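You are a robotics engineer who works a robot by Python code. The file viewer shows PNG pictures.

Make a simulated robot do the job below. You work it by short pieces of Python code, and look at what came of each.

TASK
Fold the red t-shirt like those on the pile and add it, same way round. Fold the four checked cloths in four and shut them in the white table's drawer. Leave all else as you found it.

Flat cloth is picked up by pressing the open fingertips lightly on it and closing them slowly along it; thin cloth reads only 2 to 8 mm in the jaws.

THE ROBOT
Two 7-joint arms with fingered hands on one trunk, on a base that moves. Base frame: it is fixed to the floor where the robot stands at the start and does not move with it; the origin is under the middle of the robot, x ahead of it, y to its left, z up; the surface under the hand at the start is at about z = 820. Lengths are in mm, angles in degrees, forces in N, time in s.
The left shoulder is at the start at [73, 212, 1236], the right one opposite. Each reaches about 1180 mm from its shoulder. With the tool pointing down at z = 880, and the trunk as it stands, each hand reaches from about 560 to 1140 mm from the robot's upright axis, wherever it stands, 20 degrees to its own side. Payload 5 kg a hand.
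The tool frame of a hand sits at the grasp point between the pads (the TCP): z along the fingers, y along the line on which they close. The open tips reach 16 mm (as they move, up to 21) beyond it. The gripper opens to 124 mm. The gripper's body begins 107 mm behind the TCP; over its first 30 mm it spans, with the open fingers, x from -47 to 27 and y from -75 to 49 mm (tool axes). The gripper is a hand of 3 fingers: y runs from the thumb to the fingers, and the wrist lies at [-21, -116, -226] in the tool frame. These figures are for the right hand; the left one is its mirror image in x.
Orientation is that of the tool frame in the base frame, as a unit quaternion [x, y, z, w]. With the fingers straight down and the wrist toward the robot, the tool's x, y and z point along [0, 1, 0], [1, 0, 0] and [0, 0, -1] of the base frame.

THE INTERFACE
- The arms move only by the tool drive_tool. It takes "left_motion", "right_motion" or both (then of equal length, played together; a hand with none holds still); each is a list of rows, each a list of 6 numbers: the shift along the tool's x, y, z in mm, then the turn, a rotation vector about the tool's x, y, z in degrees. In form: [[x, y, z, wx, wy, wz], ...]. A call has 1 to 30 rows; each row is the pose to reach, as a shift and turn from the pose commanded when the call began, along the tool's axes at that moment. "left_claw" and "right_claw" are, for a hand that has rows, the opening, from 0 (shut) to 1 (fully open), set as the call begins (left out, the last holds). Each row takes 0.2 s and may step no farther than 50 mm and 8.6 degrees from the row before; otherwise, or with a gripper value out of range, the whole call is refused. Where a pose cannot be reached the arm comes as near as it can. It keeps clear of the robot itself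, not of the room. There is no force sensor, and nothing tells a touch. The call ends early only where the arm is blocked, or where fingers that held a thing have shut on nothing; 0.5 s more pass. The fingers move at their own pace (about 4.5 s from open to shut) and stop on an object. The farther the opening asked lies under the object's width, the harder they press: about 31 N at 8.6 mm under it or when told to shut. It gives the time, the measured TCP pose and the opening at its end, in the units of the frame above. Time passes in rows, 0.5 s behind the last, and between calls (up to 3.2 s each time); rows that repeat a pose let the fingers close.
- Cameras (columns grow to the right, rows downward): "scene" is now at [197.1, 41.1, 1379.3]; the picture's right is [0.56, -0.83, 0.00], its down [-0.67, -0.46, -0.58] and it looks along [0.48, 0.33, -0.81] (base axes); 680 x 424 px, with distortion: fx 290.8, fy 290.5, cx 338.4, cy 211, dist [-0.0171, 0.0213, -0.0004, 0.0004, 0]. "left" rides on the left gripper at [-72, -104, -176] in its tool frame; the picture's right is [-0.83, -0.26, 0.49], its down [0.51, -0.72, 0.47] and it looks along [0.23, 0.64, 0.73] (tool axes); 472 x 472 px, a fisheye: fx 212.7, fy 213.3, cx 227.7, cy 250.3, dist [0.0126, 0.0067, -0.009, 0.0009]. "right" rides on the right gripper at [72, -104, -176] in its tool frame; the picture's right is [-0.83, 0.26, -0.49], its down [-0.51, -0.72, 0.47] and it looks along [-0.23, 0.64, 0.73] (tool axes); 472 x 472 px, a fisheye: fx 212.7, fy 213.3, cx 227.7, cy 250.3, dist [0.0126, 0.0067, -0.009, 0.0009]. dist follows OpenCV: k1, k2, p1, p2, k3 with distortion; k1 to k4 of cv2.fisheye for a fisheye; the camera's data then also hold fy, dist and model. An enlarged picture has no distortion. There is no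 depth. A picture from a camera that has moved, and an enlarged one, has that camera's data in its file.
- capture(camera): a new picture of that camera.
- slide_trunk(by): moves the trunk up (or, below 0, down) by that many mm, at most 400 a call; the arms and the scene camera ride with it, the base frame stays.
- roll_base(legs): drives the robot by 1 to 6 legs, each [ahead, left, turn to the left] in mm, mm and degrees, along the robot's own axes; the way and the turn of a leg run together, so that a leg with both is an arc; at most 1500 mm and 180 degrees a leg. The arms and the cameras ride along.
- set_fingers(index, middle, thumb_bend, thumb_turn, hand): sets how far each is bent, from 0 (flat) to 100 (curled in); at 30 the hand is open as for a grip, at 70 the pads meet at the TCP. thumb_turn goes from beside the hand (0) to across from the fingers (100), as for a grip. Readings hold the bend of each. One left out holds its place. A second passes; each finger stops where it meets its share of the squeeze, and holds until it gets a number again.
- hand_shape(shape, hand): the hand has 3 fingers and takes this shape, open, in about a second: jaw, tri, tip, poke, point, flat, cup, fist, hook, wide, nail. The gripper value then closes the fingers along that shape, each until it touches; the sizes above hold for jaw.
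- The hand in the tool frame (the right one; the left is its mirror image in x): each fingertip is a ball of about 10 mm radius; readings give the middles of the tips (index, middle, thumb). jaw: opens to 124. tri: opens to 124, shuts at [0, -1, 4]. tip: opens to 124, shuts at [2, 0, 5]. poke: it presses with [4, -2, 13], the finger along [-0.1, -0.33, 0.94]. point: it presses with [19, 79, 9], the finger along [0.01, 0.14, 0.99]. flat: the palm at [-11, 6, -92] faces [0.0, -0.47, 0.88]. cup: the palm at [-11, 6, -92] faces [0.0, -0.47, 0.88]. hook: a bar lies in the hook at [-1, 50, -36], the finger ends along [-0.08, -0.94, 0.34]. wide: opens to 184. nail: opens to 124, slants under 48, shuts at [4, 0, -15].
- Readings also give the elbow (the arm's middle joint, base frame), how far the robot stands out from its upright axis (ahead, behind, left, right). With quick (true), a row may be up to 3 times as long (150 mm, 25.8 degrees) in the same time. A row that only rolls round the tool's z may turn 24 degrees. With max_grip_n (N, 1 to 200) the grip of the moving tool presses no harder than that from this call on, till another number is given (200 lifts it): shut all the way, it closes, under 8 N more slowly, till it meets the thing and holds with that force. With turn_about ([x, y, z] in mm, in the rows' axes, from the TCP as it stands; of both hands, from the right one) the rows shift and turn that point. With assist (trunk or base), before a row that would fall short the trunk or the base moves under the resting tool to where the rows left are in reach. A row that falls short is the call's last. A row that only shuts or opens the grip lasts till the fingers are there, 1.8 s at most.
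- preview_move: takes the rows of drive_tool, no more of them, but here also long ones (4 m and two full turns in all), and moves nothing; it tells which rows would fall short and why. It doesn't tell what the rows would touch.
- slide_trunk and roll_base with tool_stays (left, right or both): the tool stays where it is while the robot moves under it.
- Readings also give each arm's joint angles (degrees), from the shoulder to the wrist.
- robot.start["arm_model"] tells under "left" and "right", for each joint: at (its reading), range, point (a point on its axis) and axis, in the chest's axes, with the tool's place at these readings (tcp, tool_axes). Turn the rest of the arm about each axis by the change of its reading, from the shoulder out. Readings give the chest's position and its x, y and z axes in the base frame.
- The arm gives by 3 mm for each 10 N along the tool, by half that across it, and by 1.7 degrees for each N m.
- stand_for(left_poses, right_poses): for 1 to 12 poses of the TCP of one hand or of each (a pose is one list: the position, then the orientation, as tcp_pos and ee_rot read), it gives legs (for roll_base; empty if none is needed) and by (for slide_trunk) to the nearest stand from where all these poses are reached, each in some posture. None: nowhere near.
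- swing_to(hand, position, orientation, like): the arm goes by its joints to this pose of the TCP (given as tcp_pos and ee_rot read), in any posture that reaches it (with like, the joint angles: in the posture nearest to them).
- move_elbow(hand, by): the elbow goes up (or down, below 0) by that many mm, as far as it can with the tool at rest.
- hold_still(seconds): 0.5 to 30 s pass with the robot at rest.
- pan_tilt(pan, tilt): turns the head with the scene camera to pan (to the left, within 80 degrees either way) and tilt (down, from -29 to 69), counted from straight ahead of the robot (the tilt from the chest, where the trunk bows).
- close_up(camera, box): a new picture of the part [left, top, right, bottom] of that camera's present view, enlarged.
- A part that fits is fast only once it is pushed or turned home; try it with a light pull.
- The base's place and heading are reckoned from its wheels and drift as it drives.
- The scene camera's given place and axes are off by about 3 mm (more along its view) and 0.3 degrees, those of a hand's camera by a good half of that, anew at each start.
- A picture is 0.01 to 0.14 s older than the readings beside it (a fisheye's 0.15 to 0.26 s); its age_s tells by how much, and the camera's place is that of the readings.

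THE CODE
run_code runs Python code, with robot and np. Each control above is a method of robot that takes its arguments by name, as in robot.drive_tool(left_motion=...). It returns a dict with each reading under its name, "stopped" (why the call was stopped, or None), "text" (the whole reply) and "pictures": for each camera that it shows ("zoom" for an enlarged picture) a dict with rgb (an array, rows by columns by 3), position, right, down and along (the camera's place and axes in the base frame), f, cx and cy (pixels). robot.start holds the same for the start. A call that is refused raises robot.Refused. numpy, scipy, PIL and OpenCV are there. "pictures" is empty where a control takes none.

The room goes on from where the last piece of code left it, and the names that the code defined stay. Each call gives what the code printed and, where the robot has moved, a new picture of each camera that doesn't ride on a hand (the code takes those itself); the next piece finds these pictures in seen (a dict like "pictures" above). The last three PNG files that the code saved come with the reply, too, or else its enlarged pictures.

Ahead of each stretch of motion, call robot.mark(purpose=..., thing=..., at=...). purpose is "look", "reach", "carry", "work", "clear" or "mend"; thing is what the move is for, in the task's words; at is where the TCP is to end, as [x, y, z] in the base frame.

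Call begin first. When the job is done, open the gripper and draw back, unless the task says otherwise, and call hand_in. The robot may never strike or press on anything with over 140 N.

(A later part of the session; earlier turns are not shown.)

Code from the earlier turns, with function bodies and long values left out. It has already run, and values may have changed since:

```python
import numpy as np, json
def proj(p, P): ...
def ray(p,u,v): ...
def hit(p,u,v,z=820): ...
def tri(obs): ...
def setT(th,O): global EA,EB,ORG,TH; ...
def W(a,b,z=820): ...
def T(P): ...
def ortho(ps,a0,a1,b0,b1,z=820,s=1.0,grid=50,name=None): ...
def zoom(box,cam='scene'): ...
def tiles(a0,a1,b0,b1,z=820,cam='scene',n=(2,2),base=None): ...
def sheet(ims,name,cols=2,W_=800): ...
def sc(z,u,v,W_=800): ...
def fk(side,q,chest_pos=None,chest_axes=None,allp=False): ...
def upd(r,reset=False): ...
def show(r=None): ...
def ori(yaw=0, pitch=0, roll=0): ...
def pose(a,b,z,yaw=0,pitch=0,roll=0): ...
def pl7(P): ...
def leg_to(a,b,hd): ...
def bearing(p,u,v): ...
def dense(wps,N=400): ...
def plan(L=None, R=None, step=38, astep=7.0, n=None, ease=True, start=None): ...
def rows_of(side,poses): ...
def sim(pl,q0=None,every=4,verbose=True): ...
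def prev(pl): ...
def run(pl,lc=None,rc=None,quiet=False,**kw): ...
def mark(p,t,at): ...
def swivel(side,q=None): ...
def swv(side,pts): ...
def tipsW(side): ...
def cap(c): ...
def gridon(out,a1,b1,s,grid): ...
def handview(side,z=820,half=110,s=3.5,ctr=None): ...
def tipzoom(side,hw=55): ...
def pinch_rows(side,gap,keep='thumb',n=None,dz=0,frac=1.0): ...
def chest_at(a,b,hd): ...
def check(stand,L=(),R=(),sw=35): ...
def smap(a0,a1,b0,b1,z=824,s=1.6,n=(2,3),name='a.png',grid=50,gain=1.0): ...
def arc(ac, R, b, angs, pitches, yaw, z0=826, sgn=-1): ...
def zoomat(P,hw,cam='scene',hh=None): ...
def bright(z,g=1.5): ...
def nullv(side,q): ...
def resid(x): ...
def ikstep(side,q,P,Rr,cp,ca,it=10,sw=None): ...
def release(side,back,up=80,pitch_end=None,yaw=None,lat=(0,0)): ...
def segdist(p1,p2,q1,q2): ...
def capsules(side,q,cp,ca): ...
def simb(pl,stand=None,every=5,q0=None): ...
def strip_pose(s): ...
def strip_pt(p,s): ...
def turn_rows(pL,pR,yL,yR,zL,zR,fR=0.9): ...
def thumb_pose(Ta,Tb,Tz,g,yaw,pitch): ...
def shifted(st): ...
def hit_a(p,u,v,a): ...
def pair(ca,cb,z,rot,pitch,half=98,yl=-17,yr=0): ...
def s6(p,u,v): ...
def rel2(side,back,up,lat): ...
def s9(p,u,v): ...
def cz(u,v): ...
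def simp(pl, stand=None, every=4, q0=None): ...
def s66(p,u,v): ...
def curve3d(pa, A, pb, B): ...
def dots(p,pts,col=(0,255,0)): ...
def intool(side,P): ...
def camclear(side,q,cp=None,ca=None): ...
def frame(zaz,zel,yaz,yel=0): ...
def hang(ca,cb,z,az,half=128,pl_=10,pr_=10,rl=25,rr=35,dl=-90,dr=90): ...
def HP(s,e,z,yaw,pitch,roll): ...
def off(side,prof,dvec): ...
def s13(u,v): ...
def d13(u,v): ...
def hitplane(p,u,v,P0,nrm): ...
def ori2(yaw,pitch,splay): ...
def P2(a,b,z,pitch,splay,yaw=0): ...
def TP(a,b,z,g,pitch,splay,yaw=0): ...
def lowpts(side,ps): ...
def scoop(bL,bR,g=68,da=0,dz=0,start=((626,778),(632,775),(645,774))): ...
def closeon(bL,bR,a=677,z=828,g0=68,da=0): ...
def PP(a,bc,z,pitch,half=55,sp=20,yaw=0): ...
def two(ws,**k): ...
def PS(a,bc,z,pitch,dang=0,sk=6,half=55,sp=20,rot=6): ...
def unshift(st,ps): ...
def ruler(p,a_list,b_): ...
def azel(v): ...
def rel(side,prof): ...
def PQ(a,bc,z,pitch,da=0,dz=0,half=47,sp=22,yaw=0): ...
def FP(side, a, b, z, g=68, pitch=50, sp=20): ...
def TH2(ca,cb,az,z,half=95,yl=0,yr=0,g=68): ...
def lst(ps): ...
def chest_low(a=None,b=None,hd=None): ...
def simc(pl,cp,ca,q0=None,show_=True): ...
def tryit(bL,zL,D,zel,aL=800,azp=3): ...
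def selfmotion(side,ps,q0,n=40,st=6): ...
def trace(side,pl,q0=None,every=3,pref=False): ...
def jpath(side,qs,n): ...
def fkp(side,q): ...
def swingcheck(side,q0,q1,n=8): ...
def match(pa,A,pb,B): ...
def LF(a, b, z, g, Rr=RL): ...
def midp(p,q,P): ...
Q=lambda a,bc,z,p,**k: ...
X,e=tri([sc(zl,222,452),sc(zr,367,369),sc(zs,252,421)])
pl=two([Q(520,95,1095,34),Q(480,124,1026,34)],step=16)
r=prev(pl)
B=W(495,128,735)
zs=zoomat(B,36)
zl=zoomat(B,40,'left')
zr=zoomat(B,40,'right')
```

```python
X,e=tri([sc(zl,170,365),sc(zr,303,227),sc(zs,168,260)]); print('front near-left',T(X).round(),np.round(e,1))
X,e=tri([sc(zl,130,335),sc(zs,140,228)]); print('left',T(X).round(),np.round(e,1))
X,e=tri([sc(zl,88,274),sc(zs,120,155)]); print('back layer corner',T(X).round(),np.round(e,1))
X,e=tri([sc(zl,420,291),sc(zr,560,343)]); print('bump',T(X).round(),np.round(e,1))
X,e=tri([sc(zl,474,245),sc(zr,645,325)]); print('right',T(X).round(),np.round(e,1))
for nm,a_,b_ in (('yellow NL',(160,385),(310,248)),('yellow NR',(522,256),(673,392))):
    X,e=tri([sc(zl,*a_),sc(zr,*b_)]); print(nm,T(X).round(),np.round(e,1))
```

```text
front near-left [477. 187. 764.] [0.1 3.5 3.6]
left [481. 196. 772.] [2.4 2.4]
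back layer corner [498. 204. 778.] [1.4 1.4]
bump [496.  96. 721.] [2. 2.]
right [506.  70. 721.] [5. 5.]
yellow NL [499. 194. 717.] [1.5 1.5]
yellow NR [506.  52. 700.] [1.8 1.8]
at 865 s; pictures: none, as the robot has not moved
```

```python
pl=two([Q(476,119,1003,32),Q(512,120,984,28),Q(561,122,941,22),Q(632,125,868,13)],step=16)
trace('left',pl,every=6); r=prev(pl)
if 'every row' in r['text']:
    mark('work','orange checked cloth',Q(632,125,868,13)[0]); run(pl)
```

```text
0 [ 478.  176. 1021.] elb [  63.  658. 1217.] [ 32.  72. -61. 139. -24. -47. 105.] e 0.0 cam (106, 0)
   6 [498. 173. 990.] elb [  80.  648. 1201.] [ 35.  69. -62. 135. -17. -46. 101.] e 0.0 cam (106, 0)
   12 [568. 175. 935.] elb [ 128.  623. 1177.] [ 43.  63. -66. 123.  -1. -40.  93.] e 0.0 cam (106, 0)
   18 [617. 177. 885.] elb [ 169.  599. 1165.] [ 49.  58. -70. 111.  10. -37.  86.] e 0.0 cam (106, 0)
   22 [632. 178. 868.] elb [ 183.  590. 1162.] [ 51.  56. -72. 108.  14. -35.  84.] e 0.0 cam (106, 0)
preview: every row is in reach
left tcp [631.3 177.4 868.7] err [-0.7 -0.6  0.7] rot err [-0.3 -0.2  0. ] gap 0.0 elb [ 185.  592. 1166.] q [51.7, 56.5, -73.3, 107.9, 12.6, -35.1, 85.5]
    tips [[-9.9, 7.2, 6.4], [18.0, 0.3, 4.2], [-1.2, -10.2, 3.6]] bend [69.0, 72.0, 70.0, 100.0]
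right tcp [632.1  72.4 868.4] err [0.1 0.4 0.4] rot err [-0.1 -0.2 -0.2] gap 0.0 elb [ 287. -428. 1077.] q [53.9, 31.0, -76.2, 103.7, 4.5, -55.8, 89.0]
    tips [[8.9, 7.2, 6.3], [-14.0, 4.2, 6.0], [-0.2, -8.3, 4.5]] bend [69.0, 71.0, 70.0, 100.0]
t 870.5 base [-38.   1.] 0.1 out [710.0, 260.0, 680.0, 510.0] chest [ -43.    0. 1375.] trunk [-556.0, 7.0] head [4.9, 55.9]
at 871 s; pictures: scene
```

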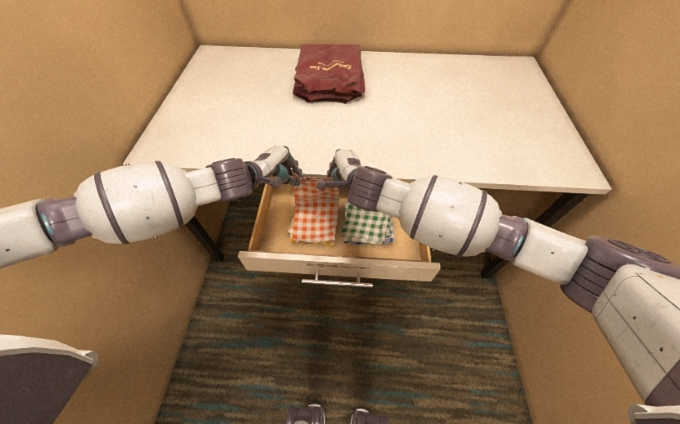

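```python
iL,_=handview('left',z=721,half=110,s=3.6,ctr=(570,130)); iR,_=handview('right',z=721,half=110,s=3.6,ctr=(570,130)); sheet([iL,iR,zoomat(W(570,128,740),42)],'b.png',cols=2)
```

```text
at 871 s; pictures: b.png
```

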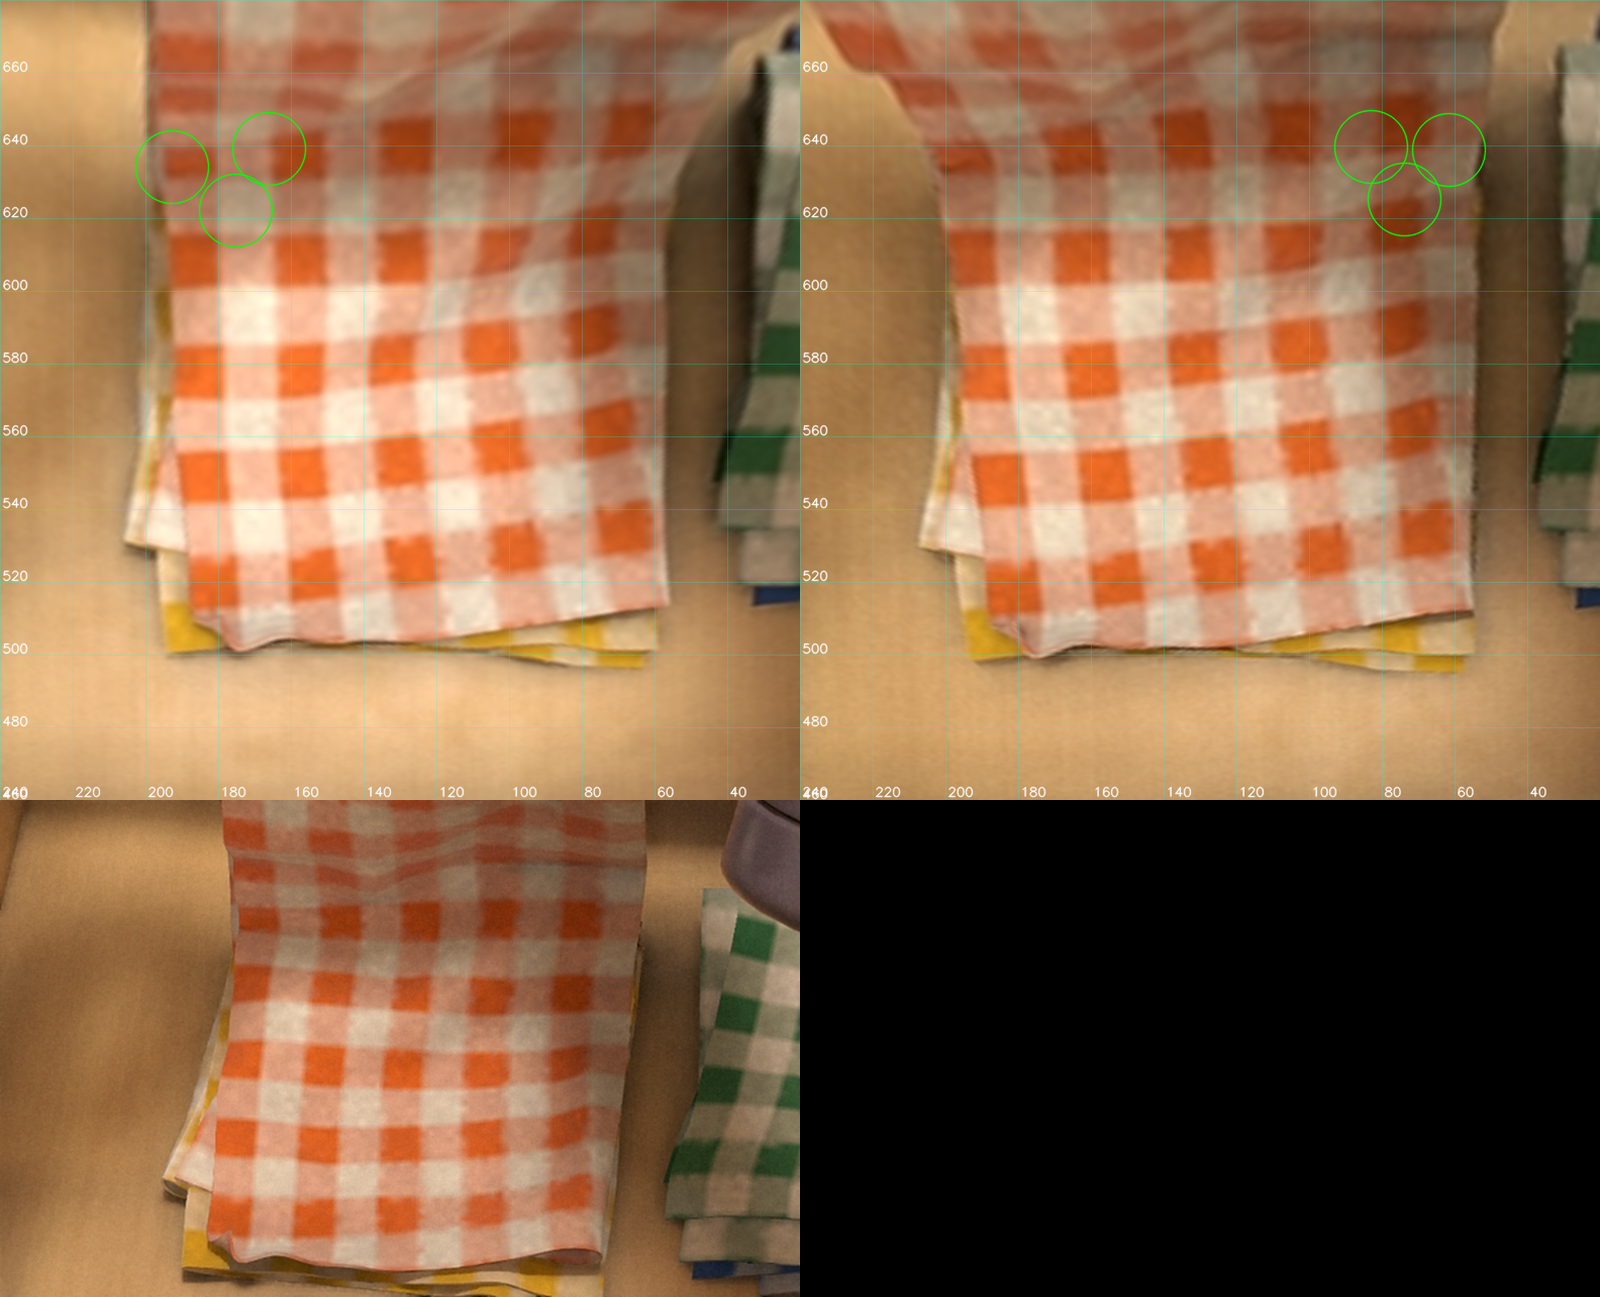

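```python
ws=[Q(616,125,853,14),Q(590,126,817,16),Q(570,126,778,19),Q(557,126,752,21)]
pl=two(ws,step=14); trace('left',pl,every=6); print(lowpts('left',ws[-1][0])); r=prev(pl)
if 'every row' in r['text']:
    mark('work','orange checked cloth',ws[-1][0]); run(pl)
```

```text
0 [629. 178. 865.] elb [ 184.  592. 1164.] [ 51.  57. -73. 108.  12. -35.  86.] e 0.0 cam (106, 0)
   6 [595. 179. 826.] elb [ 152.  592. 1137.] [ 43.  56. -70. 109.  -0. -34.  92.] e 0.0 cam (106, 0)
   12 [564. 179. 765.] elb [ 107.  577. 1090.] [ 30.  53. -63. 105. -20. -30. 101.] e 0.0 cam (106, 0)
   15 [557. 179. 752.] elb [  95.  572. 1078.] [ 27.  52. -61. 104. -24. -29. 103.] e 0.0 cam (106, 0)
{'wrist': array([376., 280., 900.]), 'cam': array([392., 175., 892.]), 'body': array([459., 227., 818.])}
preview: every row is in reach
left tcp [555.7 179.1 752.4] err [-1.3  0.1  0.4] rot err [-0.1 -0.1 -0.1] gap 0.0 elb [  92.  572. 1077.] q [26.8, 52.4, -60.7, 104.5, -23.9, -28.9, 102.2]
    tips [[-9.9, 7.2, 6.4], [18.0, 0.3, 4.2], [-1.2, -10.2, 3.6]] bend [69.0, 72.0, 70.0, 100.0]
right tcp [556.9  73.8 752.6] err [-0.1  0.8  0.6] rot err [-0.  -0.1 -0.1] gap 0.0 elb [ 206. -422. 1006.] q [39.8, 30.2, -78.0, 100.4, -23.9, -50.7, 101.4]
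    tips [[8.9, 7.2, 6.3], [-14.0, 4.2, 6.0], [-0.2, -8.3, 4.5]] bend [69.0, 71.0, 70.0, 100.0]
t 874.5 base [-38.   1.] 0.1 out [630.0, 260.0, 660.0, 510.0] chest [ -43.    0. 1375.] trunk [-556.0, 7.0] head [4.9, 55.9]
at 875 s; pictures: scene
```

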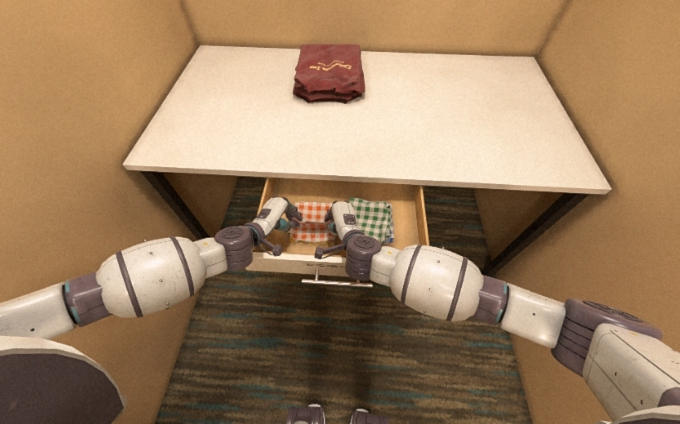

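```python
iL,_=handview('left',z=727,half=110,s=3.6,ctr=(580,130)); iR,_=handview('right',z=727,half=110,s=3.6,ctr=(580,130)); sheet([iL,iR],'b.png',cols=2)
ps=smap(460,720,0,260,z=727,s=4,n=(1,1),name='a.png',grid=20)
```

```text
at 875 s; pictures: b.png, a.png
```

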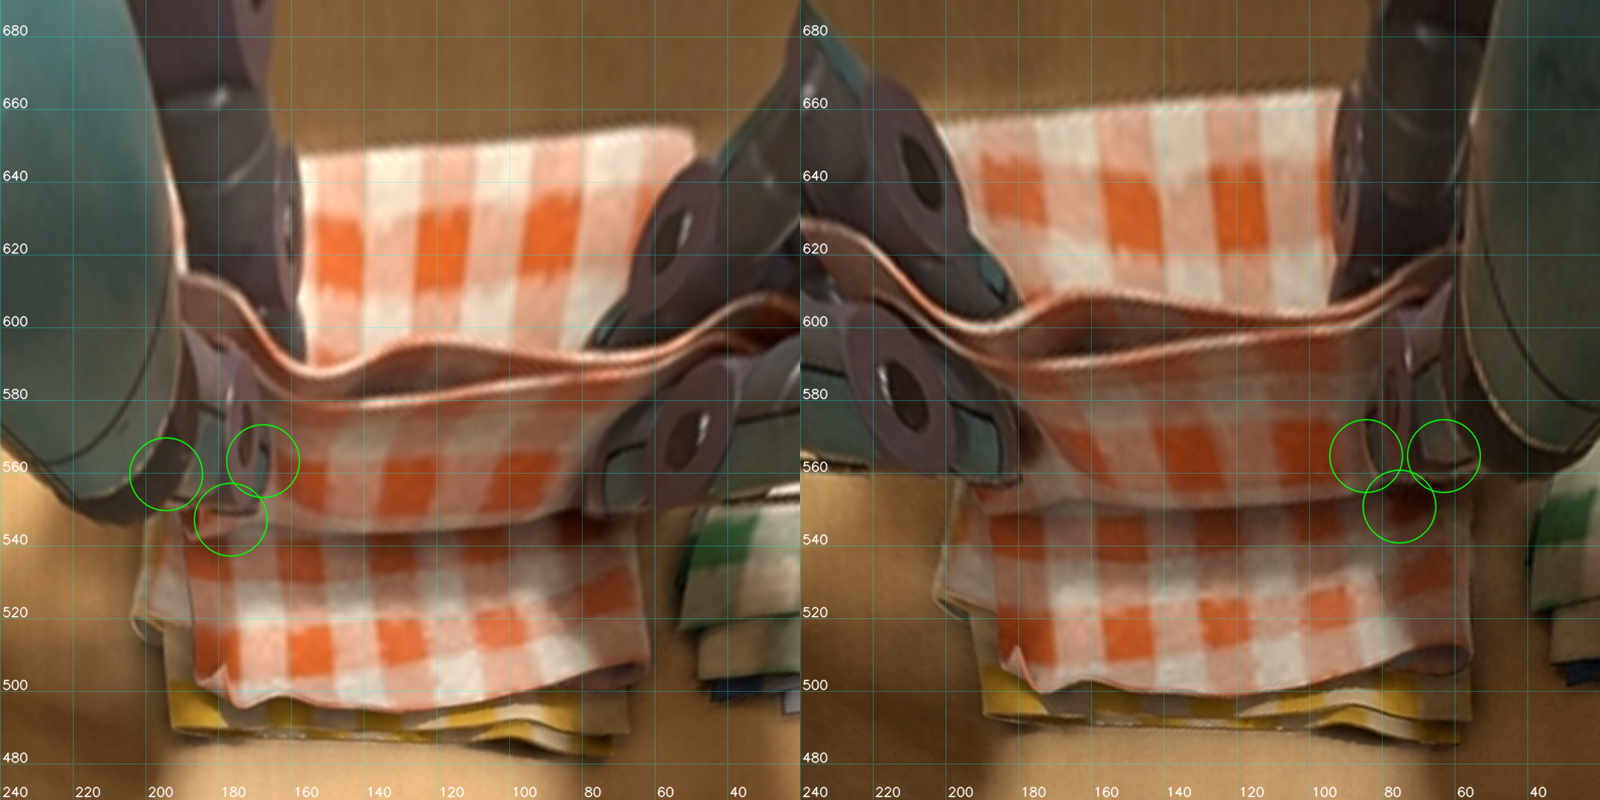

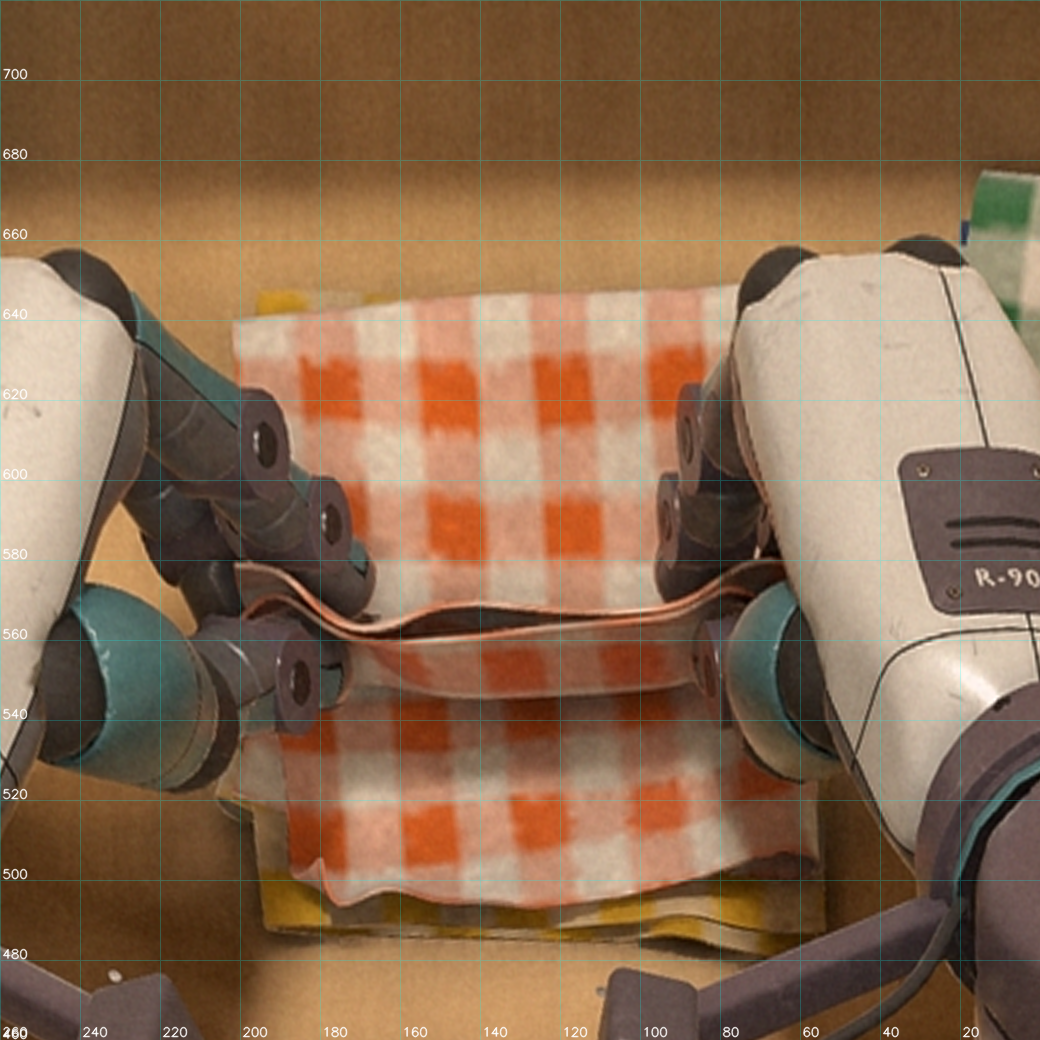

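```python
run(two([Q(565,126,751,21,da=-1)],n=2),quiet=True)
prof=[(1,1),(2,2),(3,4),(4,8),(5,16),(5,30),(3,55),(0,80)]
pl={k:off(k,prof,(-1,0)) for k in('left','right')}
mark('clear','orange checked cloth',pl['left'][-1]); r=prev(pl)
if 'every row' in r['text']: run(pl,lc=0.45,rc=0.45)
```

```text
preview: every row is in reach
left tcp [562.9 178.3 831.3] err [-1.1 -0.7  0.3] rot err [-0.1 -0.1 -0.2] gap 55.1 elb [ 108.  598. 1120.] q [32.7, 57.4, -62.8, 112.8, -13.4, -34.0, 97.0]
    tips [[-7.9, 37.6, 5.4], [15.7, 38.5, 5.5], [0.7, -39.0, 4.0]] bend [52.0, 52.0, 53.0, 100.0]
right tcp [565.5  72.8 830.9] err [-0.5 -0.2 -0.1] rot err [ 0.  -0.  -0.1] gap 55.1 elb [ 229. -439. 1034.] q [44.2, 32.4, -77.3, 108.5, -15.8, -56.3, 96.2]
    tips [[8.5, 38.6, 5.3], [-15.3, 37.8, 4.8], [0.0, -39.2, 3.2]] bend [52.0, 52.0, 53.0, 100.0]
t 877.9 base [-38.   1.] 0.1 out [670.0, 260.0, 690.0, 520.0] chest [ -44.    0. 1376.] trunk [-556.0, 7.0] head [4.9, 55.9]
at 878 s; pictures: scene
```

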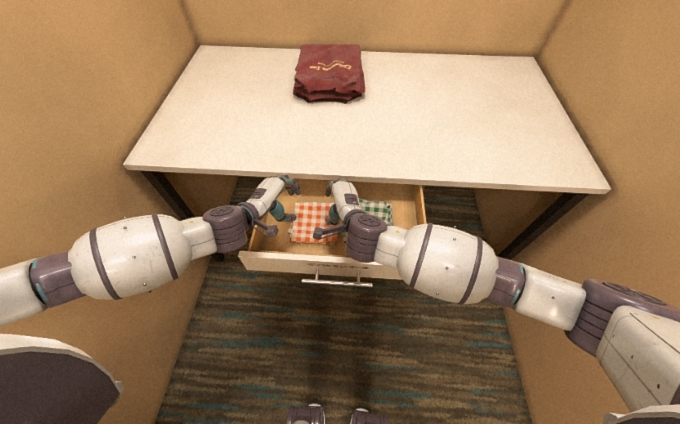

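```python
iL,_=handview('left',z=730,half=110,s=3.6,ctr=(580,130)); iR,_=handview('right',z=730,half=110,s=3.6,ctr=(580,130)); sheet([iL,iR,cap('left'),cap('right')],'b.png',cols=2)
```

```text
at 878 s; pictures: b.png
```

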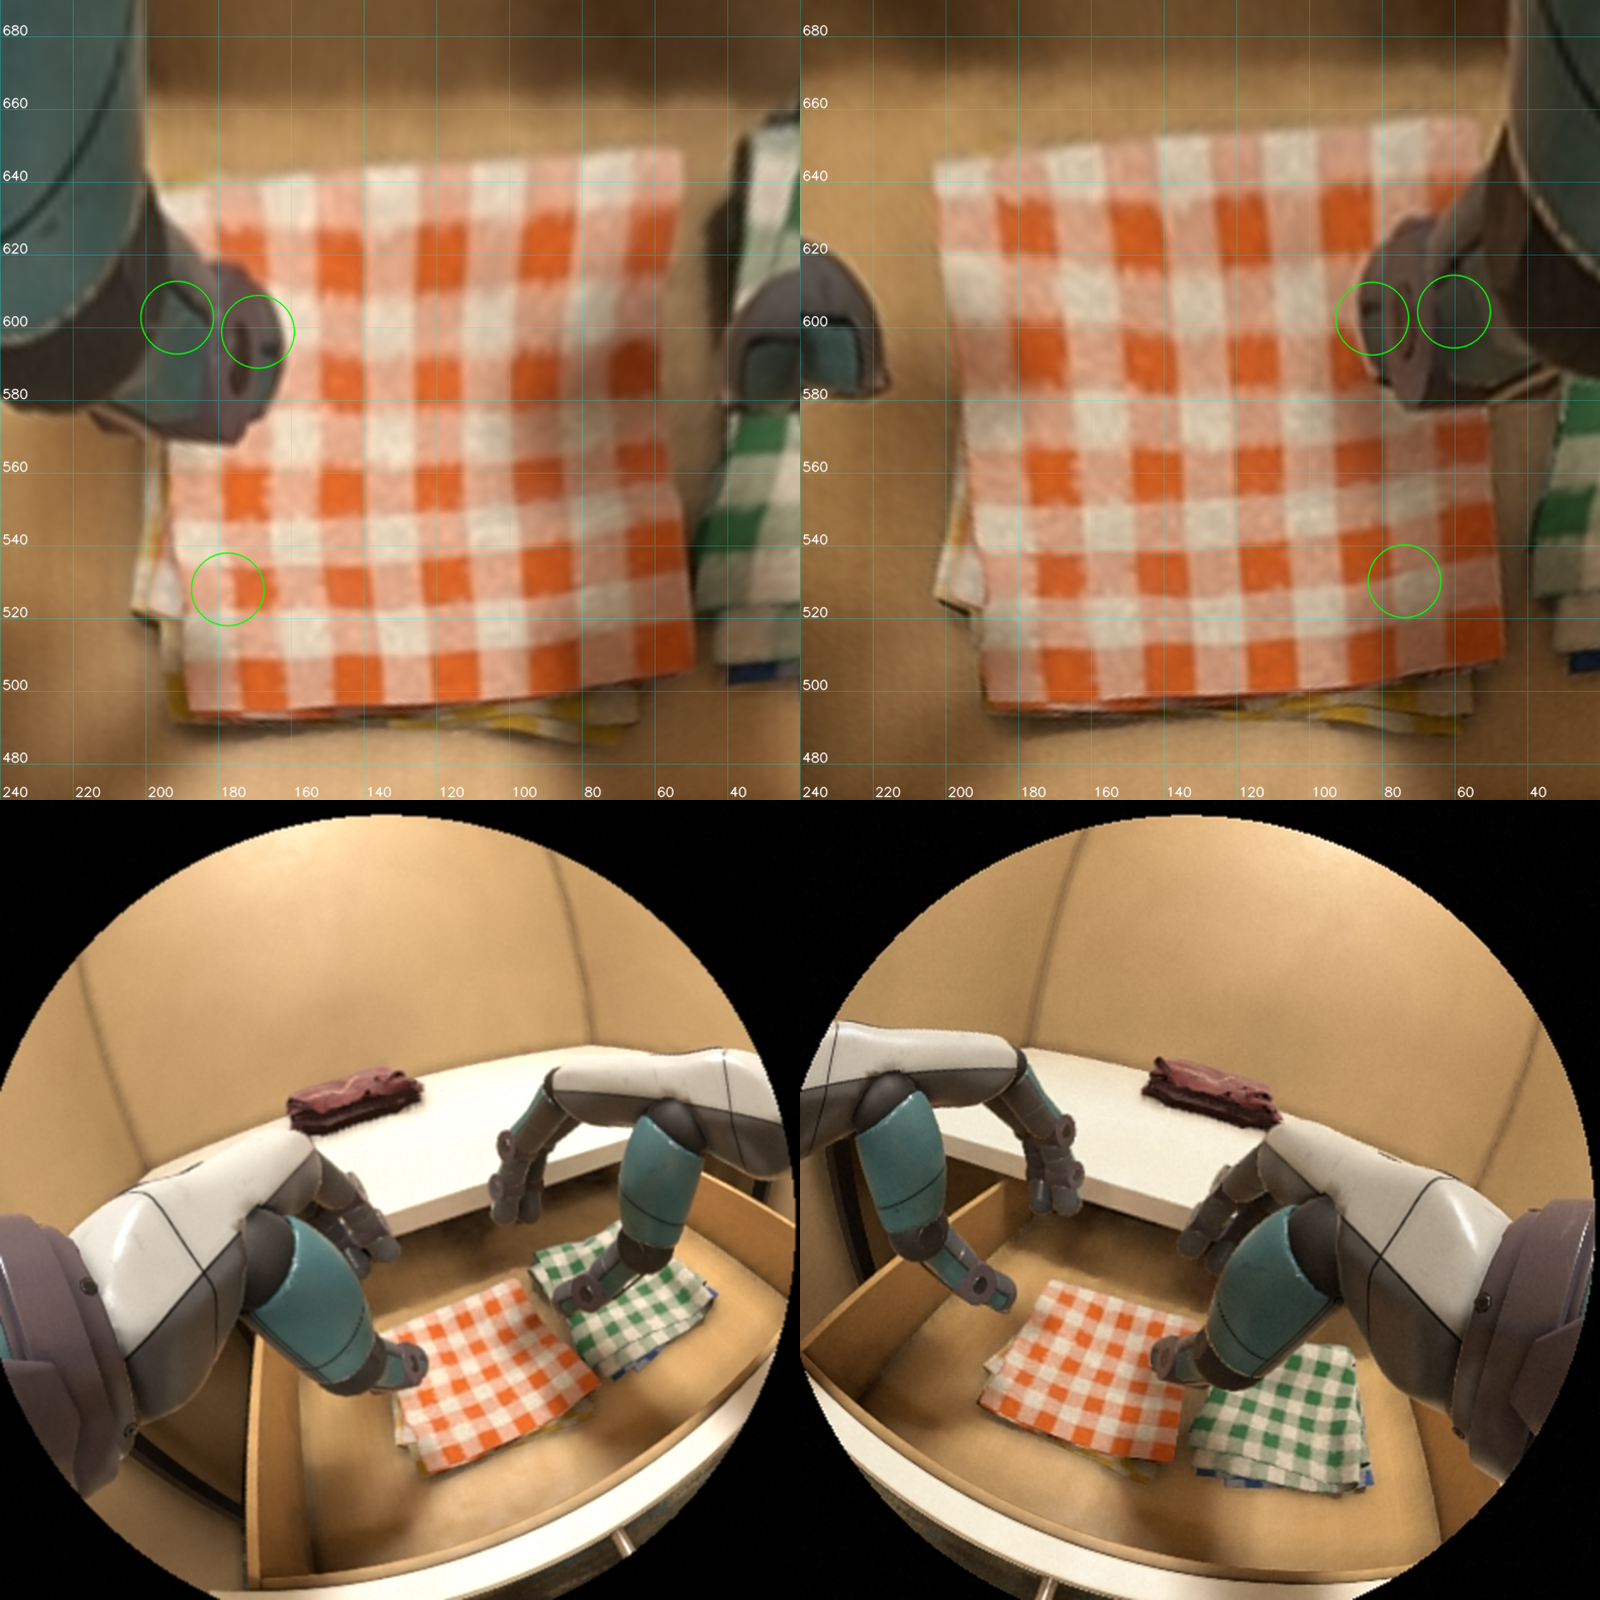

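```python
z1=zoomat(W(590,-50,725),55,'right'); z2=zoomat(W(590,-50,725),40,'left'); z3=zoomat(W(1230,125,880),50); z4=zoomat(W(560,125,725),60,'right')
sheet([z1,z2,z3,z4],'b.png',cols=2)
```

```text
at 878 s; pictures: b.png
```

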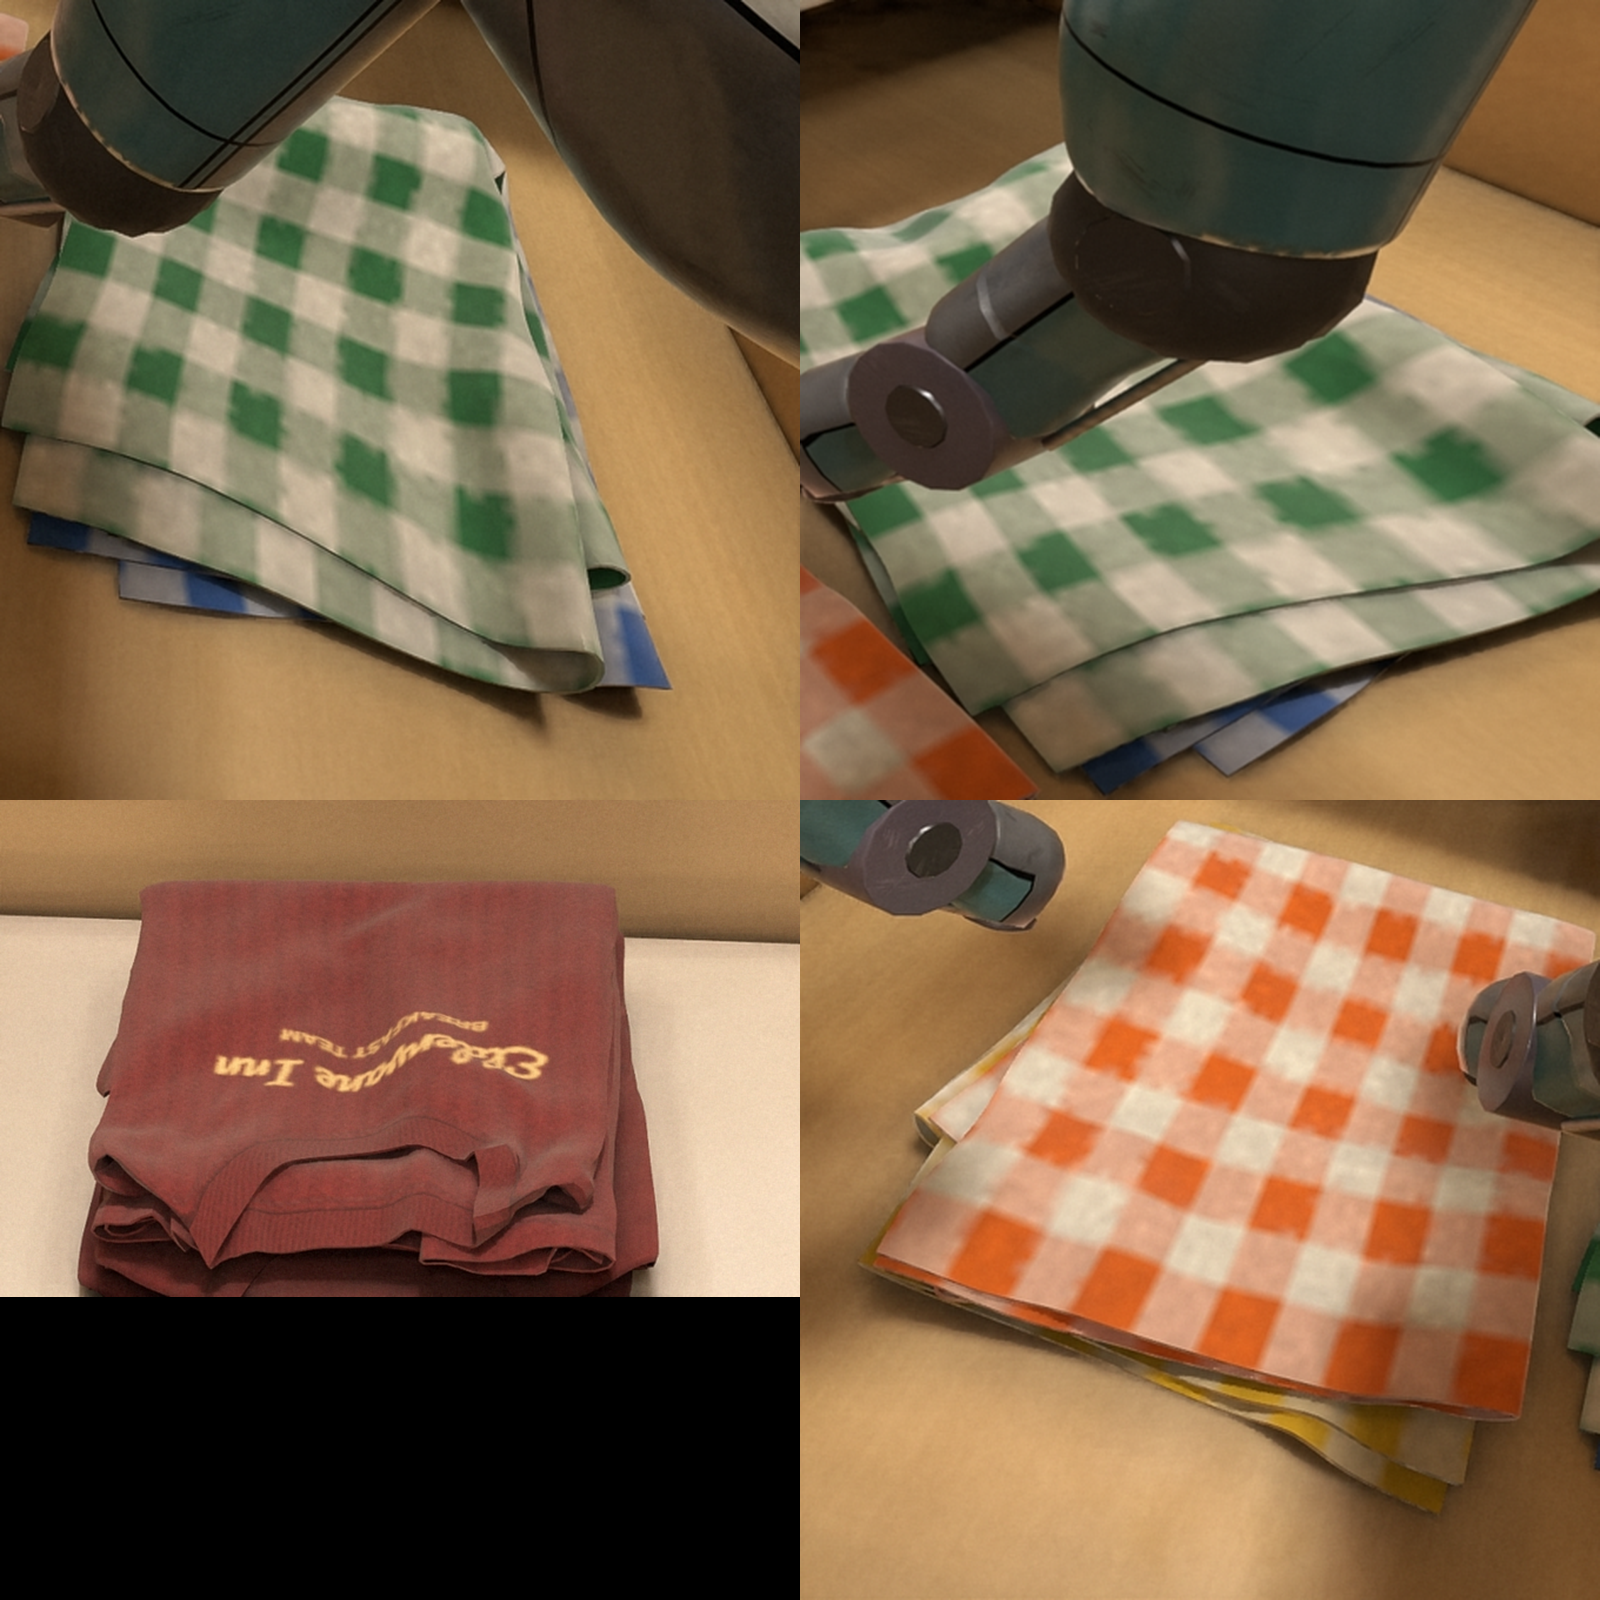

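```python
zf=zoomat(W(390,33,740),105); sheet([zf],'a.png',cols=1,W_=1400)
def PU(a,b,z,yaw,pitch=62,sp=0): return P2(a,b,z,pitch,sp,yaw)
for yaw,b in ((25,-105),(18,-130),(10,-170)):
    Rw=[P2(500,10,880,28,18,4),P2(385,b+25,865,45,10,yaw*0.7),PU(355,b,790,yaw,58),PU(365,b,748,yaw),PU(520,b,748,yaw*0.7),PU(680,b,748,8)]
    pl=plan(R=Rw); print(yaw,b,lowpts('right',Rw[3])); trace('right',pl,every=5); prev(pl)
```

```text
25 -105 {'wrist': array([ 144., -231.,  752.]), 'cam': array([ 149., -126.,  739.]), 'body': array([ 255., -167.,  738.])}
   0 [560.  67. 838.] elb [ 225. -446. 1037.] [ 44.  33. -77. 110. -16. -57.  96.] e 0.0 cam (106, 0)
   5 [522.  30. 873.] elb [ 199. -493. 1054.] [ 42.  40. -78. 119. -21. -58.  96.] e 0.0 cam (106, 0)
   10 [437. -40. 876.] elb [ 112. -568. 1082.] [ 33.  52. -80. 127. -46. -53. 103.] e 0.0 cam (106, 0)
   15 [ 355. -105.  794.] elb [  37. -581. 1072.] [ 19.  55. -83. 112. -97. -60. 130.] e 0.0 cam (106, 0)
   20 [ 467. -105.  748.] elb [  79. -524. 1023.] [ 24.  45. -80.  95. -98. -61. 137.] e 0.0 cam (106, 0)
   25 [ 592. -105.  748.] elb [ 131. -475. 1003.] [ 30.  37. -75.  85. -91. -57. 136.] e 0.0 cam (106, 0)
   30 [ 661. -105.  748.] elb [ 163. -440.  995.] [ 33.  32. -73.  78. -88. -56. 136.] e 0.0 cam (106, 0)
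   32 [ 680. -105.  748.] elb [ 173. -428.  993.] [ 34.  31. -72.  75. -88. -55. 136.] e 0.0 cam (106, 0)
preview: every row is in reach
18 -130 {'wrist': array([ 130., -228.,  752.]), 'cam': array([ 149., -125.,  739.]), 'body': array([ 248., -179.,  738.])}
   0 [560.  68. 838.] elb [ 225. -446. 1036.] [ 44.  33. -77. 110. -16. -57.  96.] e 0.0 cam (106, 0)
   5 [522.  32. 873.] elb [ 199. -491. 1053.] [ 42.  40. -78. 119. -21. -58.  96.] e 0.0 cam (106, 0)
   10 [447. -44. 877.] elb [ 118. -564. 1080.] [ 33.  51. -79. 127. -43. -55. 102.] e 0.0 cam (106, 0)
   15 [ 360. -126.  821.] elb [  33. -595. 1090.] [ 19.  57. -83. 118. -87. -62. 123.] e 0.0 cam (106, 0)
   20 [ 439. -130.  748.] elb [  62. -534. 1028.] [ 22.  46. -81.  98. -96. -67. 134.] e 0.0 cam (106, 0)
   25 [ 575. -130.  748.] elb [ 122. -492. 1012.] [ 29.  40. -77.  87. -89. -61. 135.] e 0.0 cam (106, 0)
   30 [ 650. -130.  748.] elb [ 160. -460. 1006.] [ 34.  35. -75.  79. -87. -58. 137.] e 0.0 cam (106, 0)
   33 [ 680. -130.  748.] elb [ 176. -445. 1004.] [ 36.  33. -74.  76. -87. -56. 138.] e 0.0 cam (106, 0)
preview: every row is in reach
10 -170 {'wrist': array([ 119., -235.,  752.]), 'cam': array([ 151., -135.,  739.]), 'body': array([ 242., -202.,  738.])}
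   0 [560.  68. 837.] elb [ 225. -446. 1036.] [ 44.  33. -77. 110. -17. -57.  96.] e 0.0 cam (106, 0)
   5 [521.  32. 873.] elb [ 199. -491. 1053.] [ 42.  40. -78. 119. -21. -59.  96.] e 0.0 cam (106, 0)
   10 [455. -48. 878.] elb [ 123. -561. 1079.] [ 34.  51. -79. 127. -40. -57. 102.] e 0.0 cam (106, 0)
   15 [ 374. -155.  853.] elb [  35. -614. 1118.] [ 20.  61. -81. 125. -76. -64. 119.] e 0.0 cam (106, 0)
   20 [ 407. -170.  748.] elb [  41. -548. 1037.] [ 19.  49. -81. 100. -93. -74. 131.] e 0.0 cam (106, 0)
   25 [ 554. -170.  748.] elb [ 107. -512. 1023.] [ 28.  43. -77.  90. -87. -65. 134.] e 0.0 cam (106, 0)
   30 [ 638. -170.  748.] elb [ 151. -485. 1020.] [ 34.  39. -76.  81. -87. -60. 138.] e 0.0 cam (106, 0)
   34 [ 680. -170.  748.] elb [ 175. -468. 1020.] [ 37.  36. -76.  76. -87. -57. 141.] e 0.0 cam (106, 0)
preview: every row is in reach
at 878 s; pictures: scene, a.png
```

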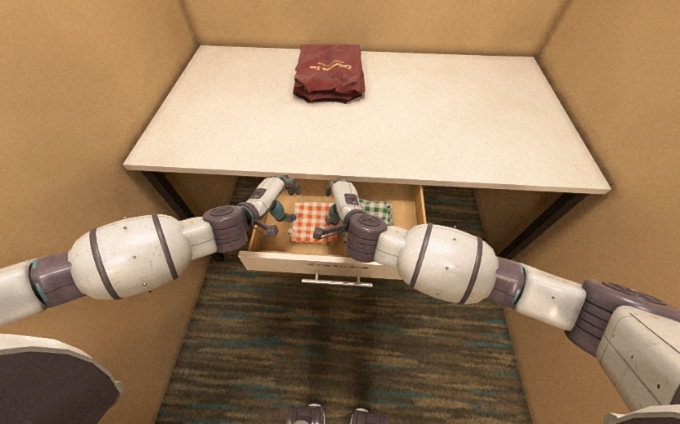

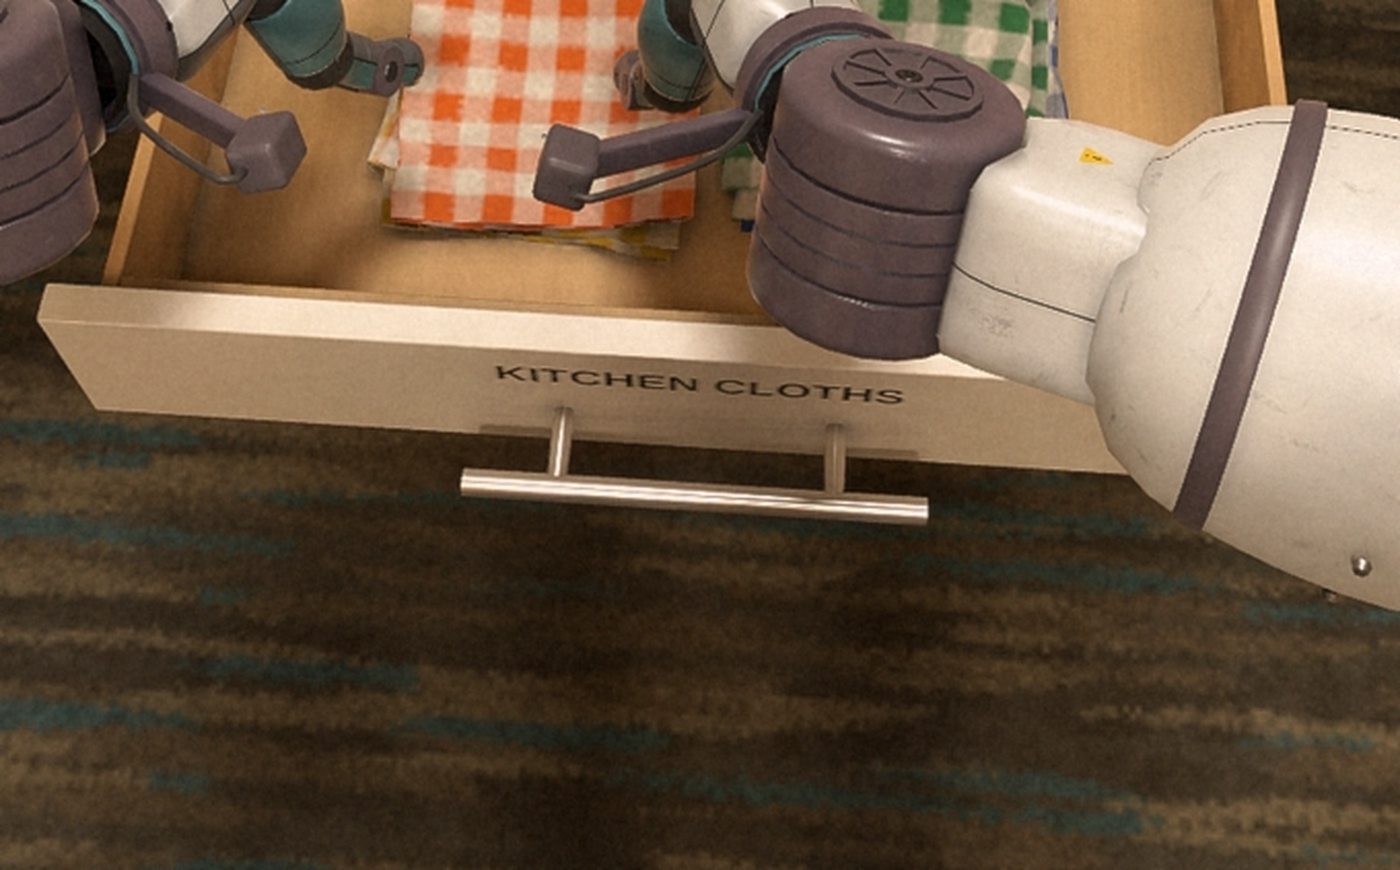

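```python
print('handle ends',T(hit(*sc(zf,463,482,1400),z=723)).round(),T(hit(*sc(zf,928,510,1400),z=723)).round(),'panel top edge',T(hit(*sc(zf,40,319,1400),z=790)).round(),T(hit(*sc(zf,950,377,1400),z=790)).round())
PB=-118
Rw=[P2(500,10,882,28,18,4),P2(385,PB+25,868,45,10,15),PU(352,PB,795,22,58),PU(362,PB,748,22)]
Lw=[P2(570,178,870,23,-21,0),P2(590,178,915,26,-20,0),P2(605,178,945,28,-19,0),P2(612,178,960,30,-18,0)]
pl=plan(L=Lw,R=Rw,step=30); trace('left',pl,every=8); trace('right',pl,every=8); simb(pl,every=0); r=prev(pl)
print([T(p[0]).round() for p in pl['right']])
if 'every row' in r['text']:
    mark('reach','the white table\'s drawer',Rw[-1]); run(pl,rc=0.0)
    ps=smap(400,720,-250,330,z=728,s=2.2,n=(1,3),name='a.png',grid=20)
    sheet([cap('right'),tipzoom('right',90)],'b.png',cols=2)
```

```text
handle ends [368. 136. 723.] [372. -66. 723.] panel top edge [399. 313. 790.] [405. -68. 790.]
   0 [564. 179. 834.] elb [ 109.  598. 1122.] [ 33.  58. -63. 113. -13. -34.  97.] e 0.0 cam (106, 0)
   8 [572. 178. 878.] elb [ 112.  607. 1137.] [ 35.  59. -62. 117. -12. -36.  96.] e 0.0 cam (106, 0)
   16 [602. 178. 938.] elb [ 129.  609. 1152.] [ 39.  60. -61. 119.  -9. -39.  93.] e 0.0 cam (106, 0)
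   22 [612. 178. 960.] elb [ 133.  609. 1154.] [ 40.  60. -61. 120. -10. -41.  92.] e 0.0 cam (106, 0)
   0 [561.  68. 837.] elb [ 226. -445. 1036.] [ 44.  33. -77. 110. -16. -57.  96.] e 0.0 cam (106, 0)
   8 [480.  -8. 882.] elb [ 157. -534. 1068.] [ 38.  46. -79. 125. -31. -57.  98.] e 0.0 cam (106, 0)
   16 [ 355. -116.  815.] elb [  35. -593. 1087.] [ 19.  57. -83. 116. -91. -61. 126.] e 0.0 cam (106, 0)
   22 [ 362. -118.  748.] elb [  40. -553. 1042.] [  19.   50.  -85.  101. -103.  -68.  136.] e 0.0 cam (106, 0)
arms apart 34 max ik err 0.0 b range -641 574
preview: every row is in reach
[array([561.,  68., 837.]), array([556.,  64., 843.]), array([550.,  58., 849.]), array([543.,  51., 857.]), array([535.,  43., 866.]), array([524.,  33., 874.]), array([512.,  21., 880.]), array([497.,   8., 882.]), array([480.,  -8., 882.]), array([460., -27., 880.]), array([439., -46., 878.]), array([418., -65., 876.]), array([399., -81., 872.]), array([385., -93., 868.]), array([ 372., -103.,  856.]), array([ 362., -111.,  836.]), array([ 355., -116.,  815.]), array([ 352., -118.,  798.]), array([ 352., -118.,  785.]), array([ 354., -118.,  774.]), array([ 356., -118.,  764.]), array([ 359., -118.,  756.]), array([ 362., -118.,  748.])]
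left tcp [610.7 177.6 960.1] err [-1.3 -0.4  0.1] rot err [-0.  -0.1  0. ] gap 55.1 elb [ 133.  610. 1156.] q [40.7, 59.8, -61.3, 120.1, -10.5, -40.9, 92.8]
    tips [[-7.9, 37.6, 5.4], [15.7, 38.5, 5.5], [0.7, -39.0, 4.0]] bend [52.0, 52.0, 53.0, 100.0]
right tcp [ 362.2 -118.   748.3] err [ 0.2 -0.   0.3] rot err [ 0.   0.2 -0.3] gap 0.0 elb [  42. -554. 1044.] q [19.5, 49.8, -85.4, 100.9, -102.8, -67.9, 135.8]
    tips [[9.2, 6.4, 5.1], [-16.2, 3.2, 4.2], [0.4, -9.0, 3.1]] bend [71.0, 71.0, 70.0, 100.0]
t 883.0 base [-38.   1.] 0.1 out [700.0, 260.0, 700.0, 640.0] chest [ -44.    0. 1376.] trunk [-556.0, 7.0] head [4.9, 55.9]
at 883 s; pictures: scene, a.png, b.png
```

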